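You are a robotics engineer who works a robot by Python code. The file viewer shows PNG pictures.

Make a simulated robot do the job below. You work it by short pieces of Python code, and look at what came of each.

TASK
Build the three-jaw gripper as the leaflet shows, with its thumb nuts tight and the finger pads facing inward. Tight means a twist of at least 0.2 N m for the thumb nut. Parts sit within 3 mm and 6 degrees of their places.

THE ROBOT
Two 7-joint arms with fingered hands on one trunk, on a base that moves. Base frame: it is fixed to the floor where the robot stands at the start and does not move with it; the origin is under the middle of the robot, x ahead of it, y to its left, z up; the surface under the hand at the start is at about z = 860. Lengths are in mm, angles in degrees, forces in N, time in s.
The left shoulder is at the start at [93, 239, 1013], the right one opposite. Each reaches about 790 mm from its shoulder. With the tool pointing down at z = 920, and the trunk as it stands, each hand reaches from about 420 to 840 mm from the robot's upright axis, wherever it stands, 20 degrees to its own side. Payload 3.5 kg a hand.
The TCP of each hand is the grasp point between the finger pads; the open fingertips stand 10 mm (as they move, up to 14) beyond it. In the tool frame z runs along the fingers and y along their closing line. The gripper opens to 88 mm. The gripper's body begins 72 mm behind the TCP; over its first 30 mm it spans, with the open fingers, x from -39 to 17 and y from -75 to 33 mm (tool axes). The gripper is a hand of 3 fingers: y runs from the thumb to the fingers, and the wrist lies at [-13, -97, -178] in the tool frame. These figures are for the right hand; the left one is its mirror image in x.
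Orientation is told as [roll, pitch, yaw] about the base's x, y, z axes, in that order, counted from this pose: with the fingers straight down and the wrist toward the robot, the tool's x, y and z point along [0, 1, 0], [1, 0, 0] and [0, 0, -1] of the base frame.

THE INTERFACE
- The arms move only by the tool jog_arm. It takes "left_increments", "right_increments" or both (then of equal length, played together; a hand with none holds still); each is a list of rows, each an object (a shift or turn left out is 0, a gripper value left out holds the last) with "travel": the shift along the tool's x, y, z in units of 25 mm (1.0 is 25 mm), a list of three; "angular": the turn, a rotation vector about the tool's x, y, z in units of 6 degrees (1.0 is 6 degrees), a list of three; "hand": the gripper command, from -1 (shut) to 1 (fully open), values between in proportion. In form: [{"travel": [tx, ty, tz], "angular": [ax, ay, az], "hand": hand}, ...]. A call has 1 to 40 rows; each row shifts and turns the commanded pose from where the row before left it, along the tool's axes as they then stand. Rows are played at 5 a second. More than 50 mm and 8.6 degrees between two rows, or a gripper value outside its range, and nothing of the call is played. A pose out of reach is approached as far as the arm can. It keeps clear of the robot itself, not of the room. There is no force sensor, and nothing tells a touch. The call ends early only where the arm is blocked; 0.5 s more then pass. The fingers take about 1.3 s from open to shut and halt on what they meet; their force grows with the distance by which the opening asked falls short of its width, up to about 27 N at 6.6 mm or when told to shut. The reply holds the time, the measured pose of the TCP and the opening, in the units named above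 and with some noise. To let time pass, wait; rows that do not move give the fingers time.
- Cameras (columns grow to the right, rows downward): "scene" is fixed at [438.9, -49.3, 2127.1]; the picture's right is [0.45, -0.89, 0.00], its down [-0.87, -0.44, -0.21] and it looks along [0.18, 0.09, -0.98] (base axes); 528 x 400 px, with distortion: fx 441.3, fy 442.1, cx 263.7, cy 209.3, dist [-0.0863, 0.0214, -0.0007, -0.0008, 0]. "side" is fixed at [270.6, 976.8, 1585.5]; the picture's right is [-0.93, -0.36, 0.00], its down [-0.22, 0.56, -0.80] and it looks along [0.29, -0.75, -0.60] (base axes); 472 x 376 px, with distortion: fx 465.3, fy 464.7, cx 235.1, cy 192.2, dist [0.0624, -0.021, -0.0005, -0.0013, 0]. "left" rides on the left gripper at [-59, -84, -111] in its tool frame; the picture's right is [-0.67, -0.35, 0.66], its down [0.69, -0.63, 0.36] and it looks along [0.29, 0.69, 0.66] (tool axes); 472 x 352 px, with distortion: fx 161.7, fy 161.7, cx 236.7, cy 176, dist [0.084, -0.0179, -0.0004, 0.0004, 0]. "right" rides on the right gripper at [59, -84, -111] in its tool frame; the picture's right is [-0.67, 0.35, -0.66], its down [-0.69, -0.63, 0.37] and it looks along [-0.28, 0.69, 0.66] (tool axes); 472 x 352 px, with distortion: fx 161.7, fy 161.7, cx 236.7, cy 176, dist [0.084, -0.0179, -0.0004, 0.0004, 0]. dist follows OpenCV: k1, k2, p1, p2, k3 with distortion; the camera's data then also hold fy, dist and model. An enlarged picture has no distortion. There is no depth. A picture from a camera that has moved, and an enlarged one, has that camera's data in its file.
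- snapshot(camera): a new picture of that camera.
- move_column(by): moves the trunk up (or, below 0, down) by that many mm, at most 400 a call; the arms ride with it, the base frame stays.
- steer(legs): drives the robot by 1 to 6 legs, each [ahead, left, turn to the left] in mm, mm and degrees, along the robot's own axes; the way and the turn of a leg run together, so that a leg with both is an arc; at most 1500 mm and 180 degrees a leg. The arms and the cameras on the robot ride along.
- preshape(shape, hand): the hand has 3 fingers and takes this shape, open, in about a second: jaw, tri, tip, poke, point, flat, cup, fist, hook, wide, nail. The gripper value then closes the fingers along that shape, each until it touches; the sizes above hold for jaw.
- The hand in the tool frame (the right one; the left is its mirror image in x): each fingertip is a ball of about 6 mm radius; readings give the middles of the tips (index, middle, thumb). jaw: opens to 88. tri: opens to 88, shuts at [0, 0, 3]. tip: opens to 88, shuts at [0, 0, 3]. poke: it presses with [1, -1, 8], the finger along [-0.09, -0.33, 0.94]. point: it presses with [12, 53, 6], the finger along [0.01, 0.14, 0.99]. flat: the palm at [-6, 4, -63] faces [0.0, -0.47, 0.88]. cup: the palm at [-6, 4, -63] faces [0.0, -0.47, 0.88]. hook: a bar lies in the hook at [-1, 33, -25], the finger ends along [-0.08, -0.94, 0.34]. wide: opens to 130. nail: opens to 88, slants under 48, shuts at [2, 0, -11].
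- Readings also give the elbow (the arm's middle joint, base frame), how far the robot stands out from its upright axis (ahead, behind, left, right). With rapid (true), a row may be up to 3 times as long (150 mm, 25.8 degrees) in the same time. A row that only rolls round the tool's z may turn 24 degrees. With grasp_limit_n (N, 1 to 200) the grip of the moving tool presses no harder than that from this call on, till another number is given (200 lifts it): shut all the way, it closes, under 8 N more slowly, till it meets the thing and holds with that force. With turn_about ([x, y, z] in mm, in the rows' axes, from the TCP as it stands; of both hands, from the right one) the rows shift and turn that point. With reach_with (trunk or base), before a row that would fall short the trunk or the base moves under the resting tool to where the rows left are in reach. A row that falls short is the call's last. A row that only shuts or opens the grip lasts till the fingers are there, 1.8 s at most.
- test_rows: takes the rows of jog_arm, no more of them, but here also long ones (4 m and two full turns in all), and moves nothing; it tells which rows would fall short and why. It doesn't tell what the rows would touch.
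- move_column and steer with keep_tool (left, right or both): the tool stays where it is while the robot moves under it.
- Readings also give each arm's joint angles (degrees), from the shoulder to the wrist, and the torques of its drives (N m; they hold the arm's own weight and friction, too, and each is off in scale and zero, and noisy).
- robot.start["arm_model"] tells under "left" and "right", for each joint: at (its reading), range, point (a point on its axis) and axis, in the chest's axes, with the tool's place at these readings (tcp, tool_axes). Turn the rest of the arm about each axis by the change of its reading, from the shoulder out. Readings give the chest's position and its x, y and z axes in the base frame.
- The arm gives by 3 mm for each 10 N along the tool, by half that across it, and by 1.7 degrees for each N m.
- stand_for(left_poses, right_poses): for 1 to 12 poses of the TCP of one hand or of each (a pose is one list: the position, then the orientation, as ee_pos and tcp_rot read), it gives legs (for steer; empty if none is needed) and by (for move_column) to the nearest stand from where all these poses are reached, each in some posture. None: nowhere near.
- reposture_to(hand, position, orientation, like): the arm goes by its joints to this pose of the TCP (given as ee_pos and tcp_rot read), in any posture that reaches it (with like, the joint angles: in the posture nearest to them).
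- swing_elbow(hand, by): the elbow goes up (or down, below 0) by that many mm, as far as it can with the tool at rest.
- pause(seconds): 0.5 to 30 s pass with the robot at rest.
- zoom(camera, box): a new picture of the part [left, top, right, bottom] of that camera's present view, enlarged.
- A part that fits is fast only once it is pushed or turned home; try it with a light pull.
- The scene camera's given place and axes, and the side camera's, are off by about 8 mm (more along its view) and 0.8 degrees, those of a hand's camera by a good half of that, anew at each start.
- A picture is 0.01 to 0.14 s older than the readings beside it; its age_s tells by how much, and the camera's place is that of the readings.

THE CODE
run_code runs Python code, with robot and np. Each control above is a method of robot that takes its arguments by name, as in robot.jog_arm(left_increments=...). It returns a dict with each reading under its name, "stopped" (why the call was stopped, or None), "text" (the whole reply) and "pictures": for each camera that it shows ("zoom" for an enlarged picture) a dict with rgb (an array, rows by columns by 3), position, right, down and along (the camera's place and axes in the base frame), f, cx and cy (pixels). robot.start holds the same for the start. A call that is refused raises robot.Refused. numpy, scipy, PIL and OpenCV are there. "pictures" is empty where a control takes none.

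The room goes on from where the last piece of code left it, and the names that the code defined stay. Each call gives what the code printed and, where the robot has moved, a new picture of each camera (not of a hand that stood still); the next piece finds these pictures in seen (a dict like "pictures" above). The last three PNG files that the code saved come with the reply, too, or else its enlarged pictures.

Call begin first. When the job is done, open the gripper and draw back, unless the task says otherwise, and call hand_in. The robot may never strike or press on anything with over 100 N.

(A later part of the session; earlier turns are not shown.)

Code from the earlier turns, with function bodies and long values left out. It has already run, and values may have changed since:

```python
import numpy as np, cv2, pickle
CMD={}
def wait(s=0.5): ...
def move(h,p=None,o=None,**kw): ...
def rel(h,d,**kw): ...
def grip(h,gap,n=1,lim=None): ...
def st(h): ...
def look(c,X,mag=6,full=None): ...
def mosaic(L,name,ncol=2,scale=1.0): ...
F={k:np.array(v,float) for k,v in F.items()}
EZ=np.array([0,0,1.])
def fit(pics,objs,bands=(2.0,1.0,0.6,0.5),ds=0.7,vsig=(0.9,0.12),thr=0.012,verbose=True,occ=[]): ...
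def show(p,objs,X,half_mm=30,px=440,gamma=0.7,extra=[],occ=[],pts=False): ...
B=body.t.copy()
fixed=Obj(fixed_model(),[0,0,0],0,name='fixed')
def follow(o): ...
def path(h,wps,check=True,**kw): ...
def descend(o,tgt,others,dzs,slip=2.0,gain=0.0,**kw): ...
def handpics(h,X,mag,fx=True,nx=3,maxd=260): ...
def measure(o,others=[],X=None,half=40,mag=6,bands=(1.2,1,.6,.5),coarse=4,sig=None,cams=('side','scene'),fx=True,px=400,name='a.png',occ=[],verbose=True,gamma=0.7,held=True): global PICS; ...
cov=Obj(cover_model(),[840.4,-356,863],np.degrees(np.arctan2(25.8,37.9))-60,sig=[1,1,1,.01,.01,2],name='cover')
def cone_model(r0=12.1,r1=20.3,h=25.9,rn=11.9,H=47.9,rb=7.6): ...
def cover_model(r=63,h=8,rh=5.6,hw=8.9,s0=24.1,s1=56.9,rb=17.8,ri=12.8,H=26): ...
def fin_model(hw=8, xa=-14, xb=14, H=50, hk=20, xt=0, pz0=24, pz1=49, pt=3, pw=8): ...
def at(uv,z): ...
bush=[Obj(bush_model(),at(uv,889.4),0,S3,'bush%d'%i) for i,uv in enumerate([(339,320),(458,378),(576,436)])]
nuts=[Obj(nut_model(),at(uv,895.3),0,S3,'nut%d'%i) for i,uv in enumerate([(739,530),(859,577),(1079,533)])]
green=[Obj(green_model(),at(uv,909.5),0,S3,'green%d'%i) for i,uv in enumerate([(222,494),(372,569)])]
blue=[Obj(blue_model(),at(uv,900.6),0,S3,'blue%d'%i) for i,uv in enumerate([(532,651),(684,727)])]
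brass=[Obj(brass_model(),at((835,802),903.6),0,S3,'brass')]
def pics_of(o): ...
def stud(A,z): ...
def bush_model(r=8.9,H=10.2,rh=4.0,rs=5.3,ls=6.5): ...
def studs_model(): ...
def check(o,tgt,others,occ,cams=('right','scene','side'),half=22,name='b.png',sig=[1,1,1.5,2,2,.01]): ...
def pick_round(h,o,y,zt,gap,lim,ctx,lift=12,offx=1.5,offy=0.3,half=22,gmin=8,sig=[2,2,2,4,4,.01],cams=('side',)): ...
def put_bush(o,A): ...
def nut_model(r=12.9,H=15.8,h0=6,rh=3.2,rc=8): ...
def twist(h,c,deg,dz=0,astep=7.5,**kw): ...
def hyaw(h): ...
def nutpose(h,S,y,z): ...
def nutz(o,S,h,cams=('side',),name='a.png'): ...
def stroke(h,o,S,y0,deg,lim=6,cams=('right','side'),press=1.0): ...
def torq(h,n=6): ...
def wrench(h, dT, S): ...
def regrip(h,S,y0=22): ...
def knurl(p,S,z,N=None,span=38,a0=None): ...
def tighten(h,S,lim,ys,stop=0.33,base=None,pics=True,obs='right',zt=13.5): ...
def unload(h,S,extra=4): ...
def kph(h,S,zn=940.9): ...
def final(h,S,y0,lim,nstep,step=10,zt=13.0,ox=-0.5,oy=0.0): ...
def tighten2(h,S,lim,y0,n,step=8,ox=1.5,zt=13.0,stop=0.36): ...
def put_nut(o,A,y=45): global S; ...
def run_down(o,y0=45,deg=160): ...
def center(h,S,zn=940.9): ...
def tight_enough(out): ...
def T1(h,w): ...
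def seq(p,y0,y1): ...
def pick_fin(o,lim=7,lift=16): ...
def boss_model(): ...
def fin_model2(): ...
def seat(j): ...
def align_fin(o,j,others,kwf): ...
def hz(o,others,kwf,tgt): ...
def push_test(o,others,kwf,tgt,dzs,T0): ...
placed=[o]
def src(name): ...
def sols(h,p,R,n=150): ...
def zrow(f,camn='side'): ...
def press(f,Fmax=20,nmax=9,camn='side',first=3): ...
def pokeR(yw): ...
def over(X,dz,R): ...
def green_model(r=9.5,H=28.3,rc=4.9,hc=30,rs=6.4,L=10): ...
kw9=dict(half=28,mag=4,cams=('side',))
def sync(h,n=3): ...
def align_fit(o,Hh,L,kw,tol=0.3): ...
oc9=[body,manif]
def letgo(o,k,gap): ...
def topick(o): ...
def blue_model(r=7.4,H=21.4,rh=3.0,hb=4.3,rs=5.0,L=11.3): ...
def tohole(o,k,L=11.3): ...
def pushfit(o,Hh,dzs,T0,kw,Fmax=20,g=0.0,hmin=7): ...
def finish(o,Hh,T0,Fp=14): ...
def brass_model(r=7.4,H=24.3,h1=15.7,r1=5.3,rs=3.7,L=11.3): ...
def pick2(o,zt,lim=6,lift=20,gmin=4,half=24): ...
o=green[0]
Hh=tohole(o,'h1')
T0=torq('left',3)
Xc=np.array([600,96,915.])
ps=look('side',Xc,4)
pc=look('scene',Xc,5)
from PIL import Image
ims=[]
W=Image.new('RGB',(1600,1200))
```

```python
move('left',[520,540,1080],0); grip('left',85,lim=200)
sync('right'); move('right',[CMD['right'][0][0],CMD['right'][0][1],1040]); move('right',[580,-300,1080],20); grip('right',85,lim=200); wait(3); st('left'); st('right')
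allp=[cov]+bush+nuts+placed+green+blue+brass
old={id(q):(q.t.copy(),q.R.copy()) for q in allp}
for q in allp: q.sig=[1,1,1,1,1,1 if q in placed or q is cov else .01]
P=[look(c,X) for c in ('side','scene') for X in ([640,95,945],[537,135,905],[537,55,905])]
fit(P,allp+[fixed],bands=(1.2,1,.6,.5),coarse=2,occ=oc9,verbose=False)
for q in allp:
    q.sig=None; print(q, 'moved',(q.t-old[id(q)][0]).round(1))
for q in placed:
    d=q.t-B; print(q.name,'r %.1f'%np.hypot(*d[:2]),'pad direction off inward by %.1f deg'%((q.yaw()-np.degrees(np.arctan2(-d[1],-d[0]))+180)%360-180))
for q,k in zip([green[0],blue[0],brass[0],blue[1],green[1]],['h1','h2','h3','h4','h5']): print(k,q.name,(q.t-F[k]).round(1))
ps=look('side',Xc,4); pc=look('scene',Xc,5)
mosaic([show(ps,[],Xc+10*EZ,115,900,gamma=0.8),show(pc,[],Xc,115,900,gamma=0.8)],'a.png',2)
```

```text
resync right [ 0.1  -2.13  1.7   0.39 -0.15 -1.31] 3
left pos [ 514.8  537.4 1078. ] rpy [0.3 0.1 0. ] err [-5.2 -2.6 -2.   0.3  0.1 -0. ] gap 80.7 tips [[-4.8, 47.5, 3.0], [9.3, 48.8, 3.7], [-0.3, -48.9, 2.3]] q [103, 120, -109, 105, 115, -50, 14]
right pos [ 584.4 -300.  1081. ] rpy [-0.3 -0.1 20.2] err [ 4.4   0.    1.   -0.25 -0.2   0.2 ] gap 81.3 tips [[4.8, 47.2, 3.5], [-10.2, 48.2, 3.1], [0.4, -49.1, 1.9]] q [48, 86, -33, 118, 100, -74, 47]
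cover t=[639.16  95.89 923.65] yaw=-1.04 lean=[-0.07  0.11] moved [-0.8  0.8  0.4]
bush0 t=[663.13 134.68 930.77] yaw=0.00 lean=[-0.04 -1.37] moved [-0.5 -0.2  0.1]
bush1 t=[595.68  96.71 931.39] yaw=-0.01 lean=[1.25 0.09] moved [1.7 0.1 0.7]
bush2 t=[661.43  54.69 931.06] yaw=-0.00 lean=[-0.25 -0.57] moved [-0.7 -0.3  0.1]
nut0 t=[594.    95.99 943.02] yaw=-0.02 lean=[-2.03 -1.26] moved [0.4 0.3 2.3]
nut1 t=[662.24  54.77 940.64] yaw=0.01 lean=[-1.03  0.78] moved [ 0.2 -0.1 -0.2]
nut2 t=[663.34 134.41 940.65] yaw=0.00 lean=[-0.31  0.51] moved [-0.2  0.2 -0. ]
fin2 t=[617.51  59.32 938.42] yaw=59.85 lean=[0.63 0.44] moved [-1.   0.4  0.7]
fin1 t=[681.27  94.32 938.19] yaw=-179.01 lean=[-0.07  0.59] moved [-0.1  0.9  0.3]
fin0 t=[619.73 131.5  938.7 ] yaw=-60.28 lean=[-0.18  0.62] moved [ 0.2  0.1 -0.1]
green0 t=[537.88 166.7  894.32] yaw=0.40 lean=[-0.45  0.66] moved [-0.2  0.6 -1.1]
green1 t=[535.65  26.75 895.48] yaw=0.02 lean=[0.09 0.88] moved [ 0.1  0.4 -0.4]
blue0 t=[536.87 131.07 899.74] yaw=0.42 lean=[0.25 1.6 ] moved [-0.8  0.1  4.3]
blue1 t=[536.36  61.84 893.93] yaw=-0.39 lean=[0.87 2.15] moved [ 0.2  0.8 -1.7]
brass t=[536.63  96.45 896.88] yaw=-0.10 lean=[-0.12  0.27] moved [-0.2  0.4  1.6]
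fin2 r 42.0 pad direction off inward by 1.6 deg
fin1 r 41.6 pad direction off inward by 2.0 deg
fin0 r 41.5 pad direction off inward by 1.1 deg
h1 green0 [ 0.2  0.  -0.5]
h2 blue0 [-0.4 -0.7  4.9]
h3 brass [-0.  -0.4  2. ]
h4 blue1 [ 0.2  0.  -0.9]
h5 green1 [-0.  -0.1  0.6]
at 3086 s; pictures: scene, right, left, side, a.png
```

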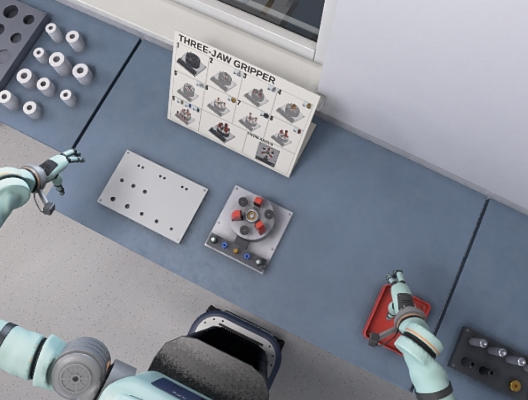

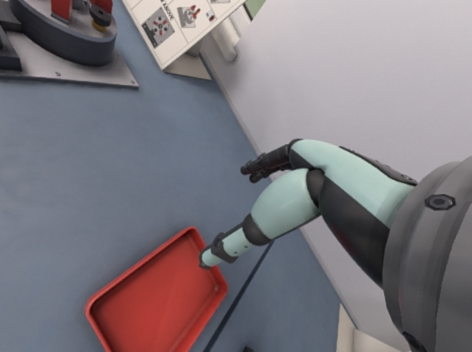

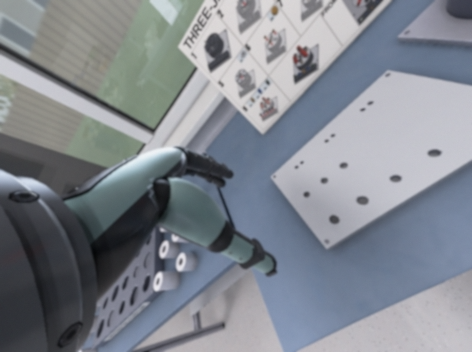

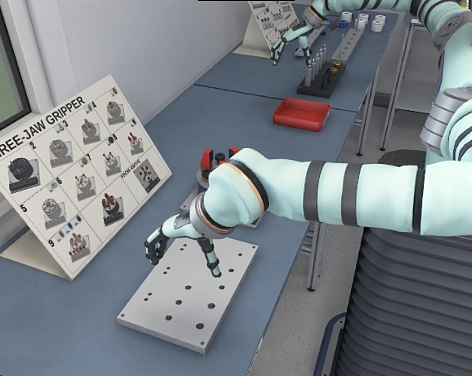

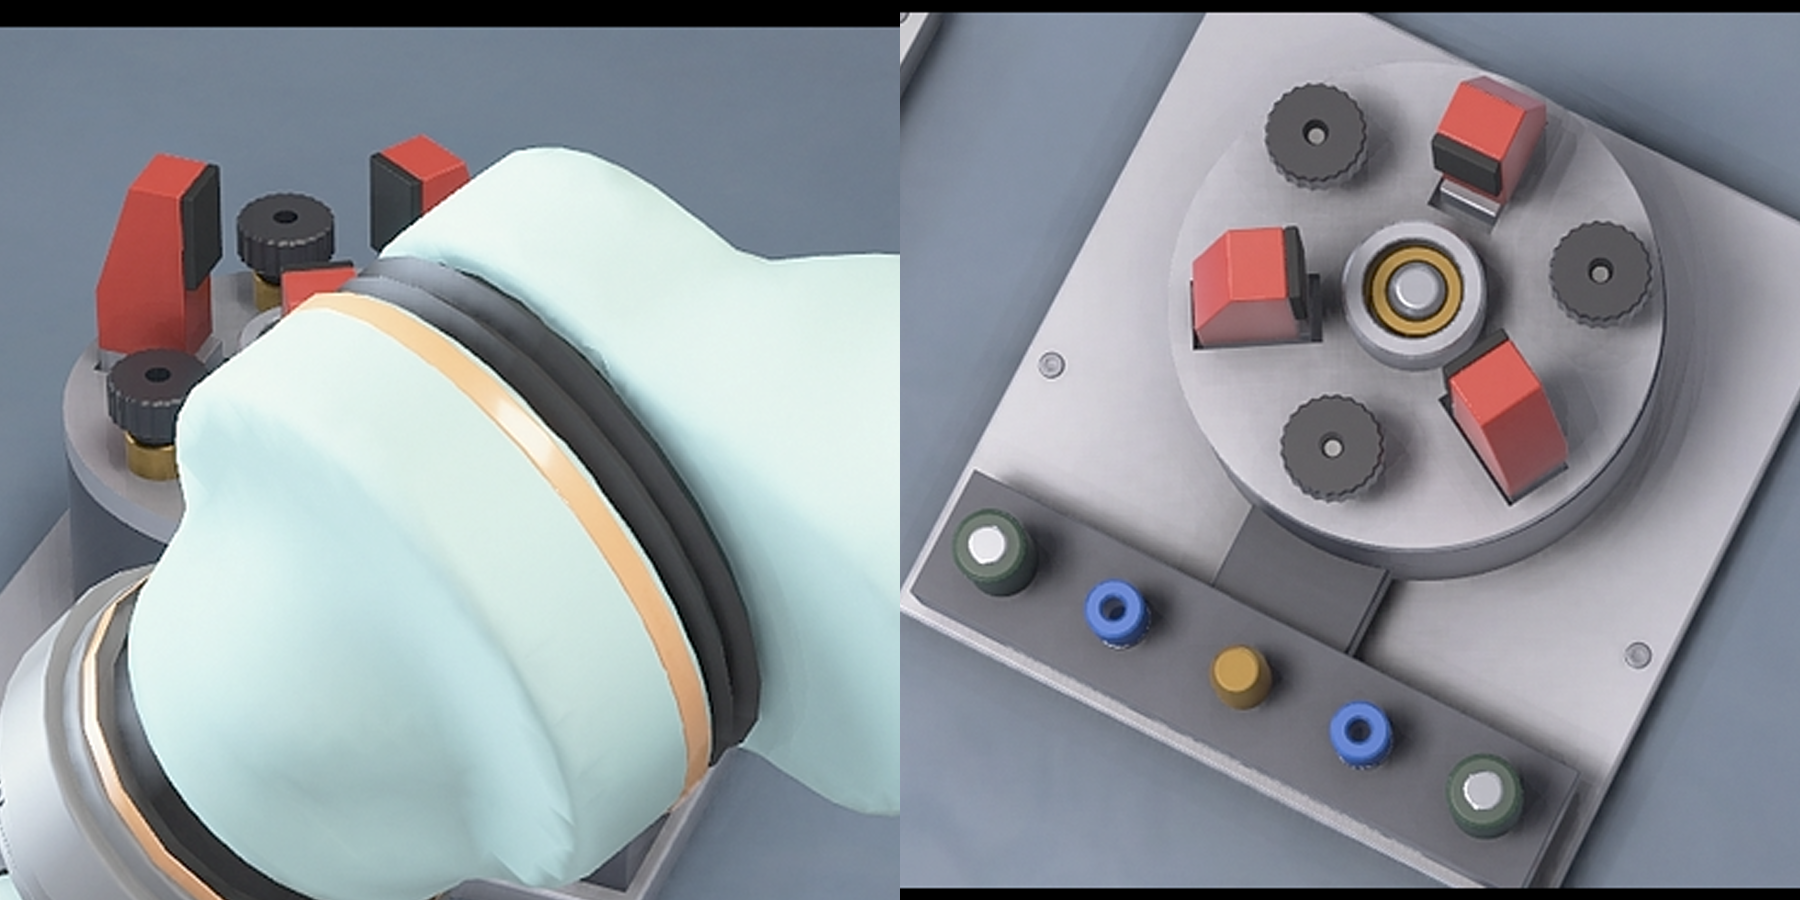

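```python
sync('left'); move('left',[540,560,965],0); wait(1)
for q in allp:
    q.t,q.R=old[id(q)][0].copy(),old[id(q)][1].copy(); q.sig=[1,1,1,1,1,1 if q in placed or q is cov else .01]
P=[look(c,X) for c in ('side','scene') for X in ([640,95,945],[537,135,905],[537,55,905])]
fit(P,allp+[fixed],bands=(1.2,1,.6,.5),coarse=2,occ=oc9,verbose=False)
for q in allp:
    q.sig=None; print(q, 'moved',(q.t-old[id(q)][0]).round(1))
for q,k in zip([green[0],blue[0],brass[0],blue[1],green[1]],['h1','h2','h3','h4','h5']): print(k,q.name,(q.t-F[k]).round(1))
ps=look('side',Xc,4); p2=look('side',[537,97,905],6)
mosaic([show(ps,[],Xc+10*EZ,115,900,gamma=0.8),show(p2,allp,[537,97,905],70,900,gamma=0.7,occ=oc9)],'a.png',2)
```

```text
resync left [-5.2 -2.6 -2.   0.3  0.1 -0. ] 3
cover t=[639.16  95.89 923.58] yaw=-1.03 lean=[-0.03  0.15] moved [-0.8  0.8  0.3]
bush0 t=[663.09 134.64 930.85] yaw=0.01 lean=[ 0.79 -1.71] moved [-0.5 -0.2  0.1]
bush1 t=[593.45  96.37 930.85] yaw=0.05 lean=[ 2.82 -2.29] moved [-0.5 -0.2  0.2]
bush2 t=[661.39  54.71 931.01] yaw=-0.00 lean=[-0.32 -0.55] moved [-0.7 -0.3  0. ]
nut0 t=[593.99  95.87 940.77] yaw=0.01 lean=[-1.21  0.51] moved [0.4 0.1 0.1]
nut1 t=[662.25  54.75 940.64] yaw=0.01 lean=[-1.05  0.78] moved [ 0.2 -0.1 -0.2]
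nut2 t=[663.42 134.4  940.62] yaw=0.00 lean=[-0.75  0.51] moved [-0.1  0.2 -0.1]
fin2 t=[617.69  59.53 938.33] yaw=59.71 lean=[0.43 0.19] moved [-0.8  0.6  0.6]
fin1 t=[681.27  94.31 938.2 ] yaw=-179.01 lean=[-0.07  0.61] moved [-0.1  0.9  0.3]
fin0 t=[619.57 131.45 938.78] yaw=-60.44 lean=[-0.07  0.56] moved [ 0.   0.1 -0. ]
green0 t=[537.78 166.45 896.22] yaw=0.40 lean=[-0.55  0.49] moved [-0.3  0.4  0.8]
green1 t=[535.72  26.89 896.34] yaw=0.03 lean=[-0.09  0.55] moved [0.1 0.5 0.4]
blue0 t=[537.11 131.53 896.32] yaw=0.42 lean=[0.41 1.85] moved [-0.5  0.6  0.9]
blue1 t=[536.17  61.55 896.41] yaw=-0.39 lean=[0.54 2.33] moved [0.1 0.5 0.8]
brass t=[536.68  96.63 895.86] yaw=-0.10 lean=[0.09 0.24] moved [-0.2  0.6  0.6]
h1 green0 [ 0.1 -0.2  1.4]
h2 blue0 [-0.2 -0.3  1.5]
h3 brass [ 0.  -0.2  1. ]
h4 blue1 [-0.  -0.3  1.6]
h5 green1 [0.1 0.  1.5]
at 3090 s; pictures: scene, left, side, a.png
```

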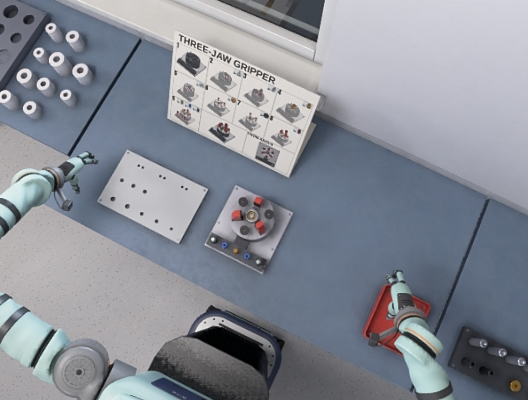

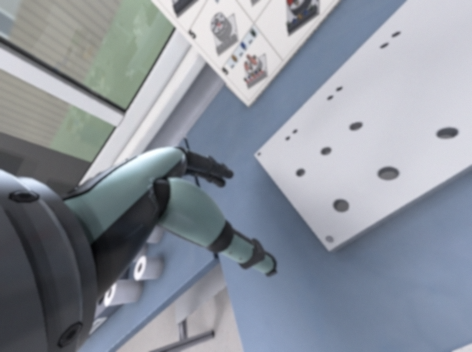

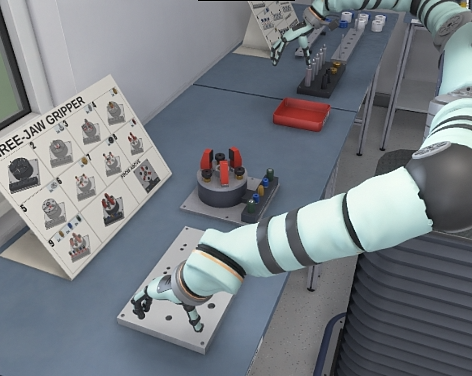

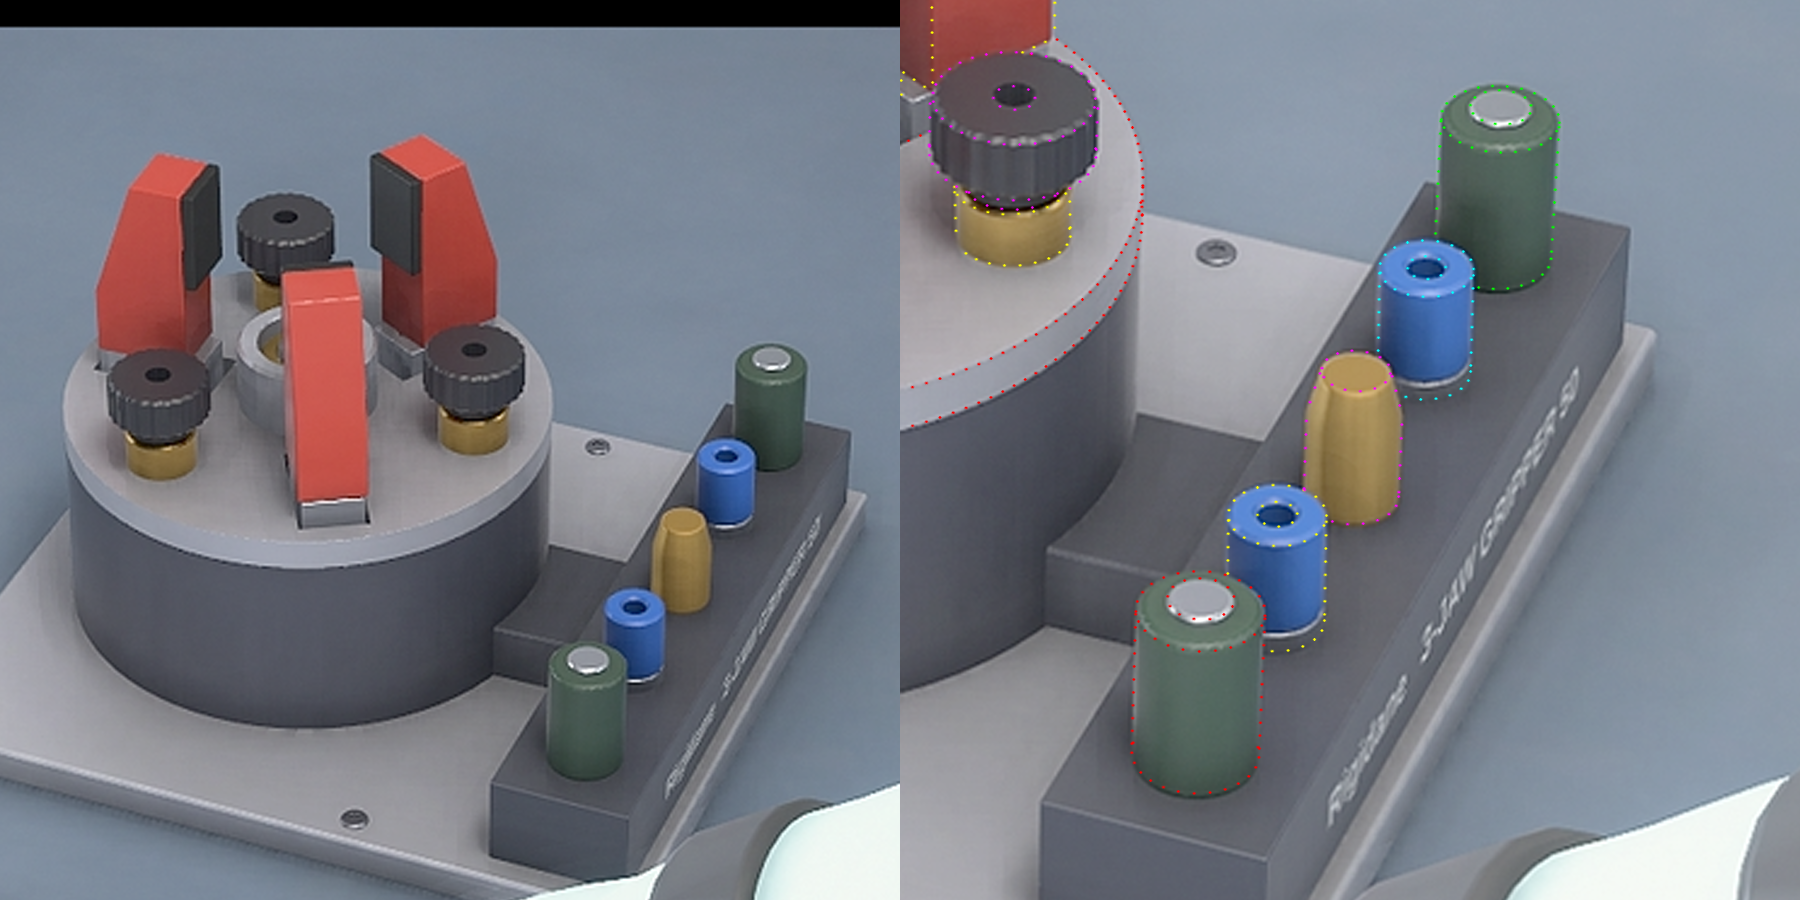

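Request:
hand_in()

```text
Handed in.
```

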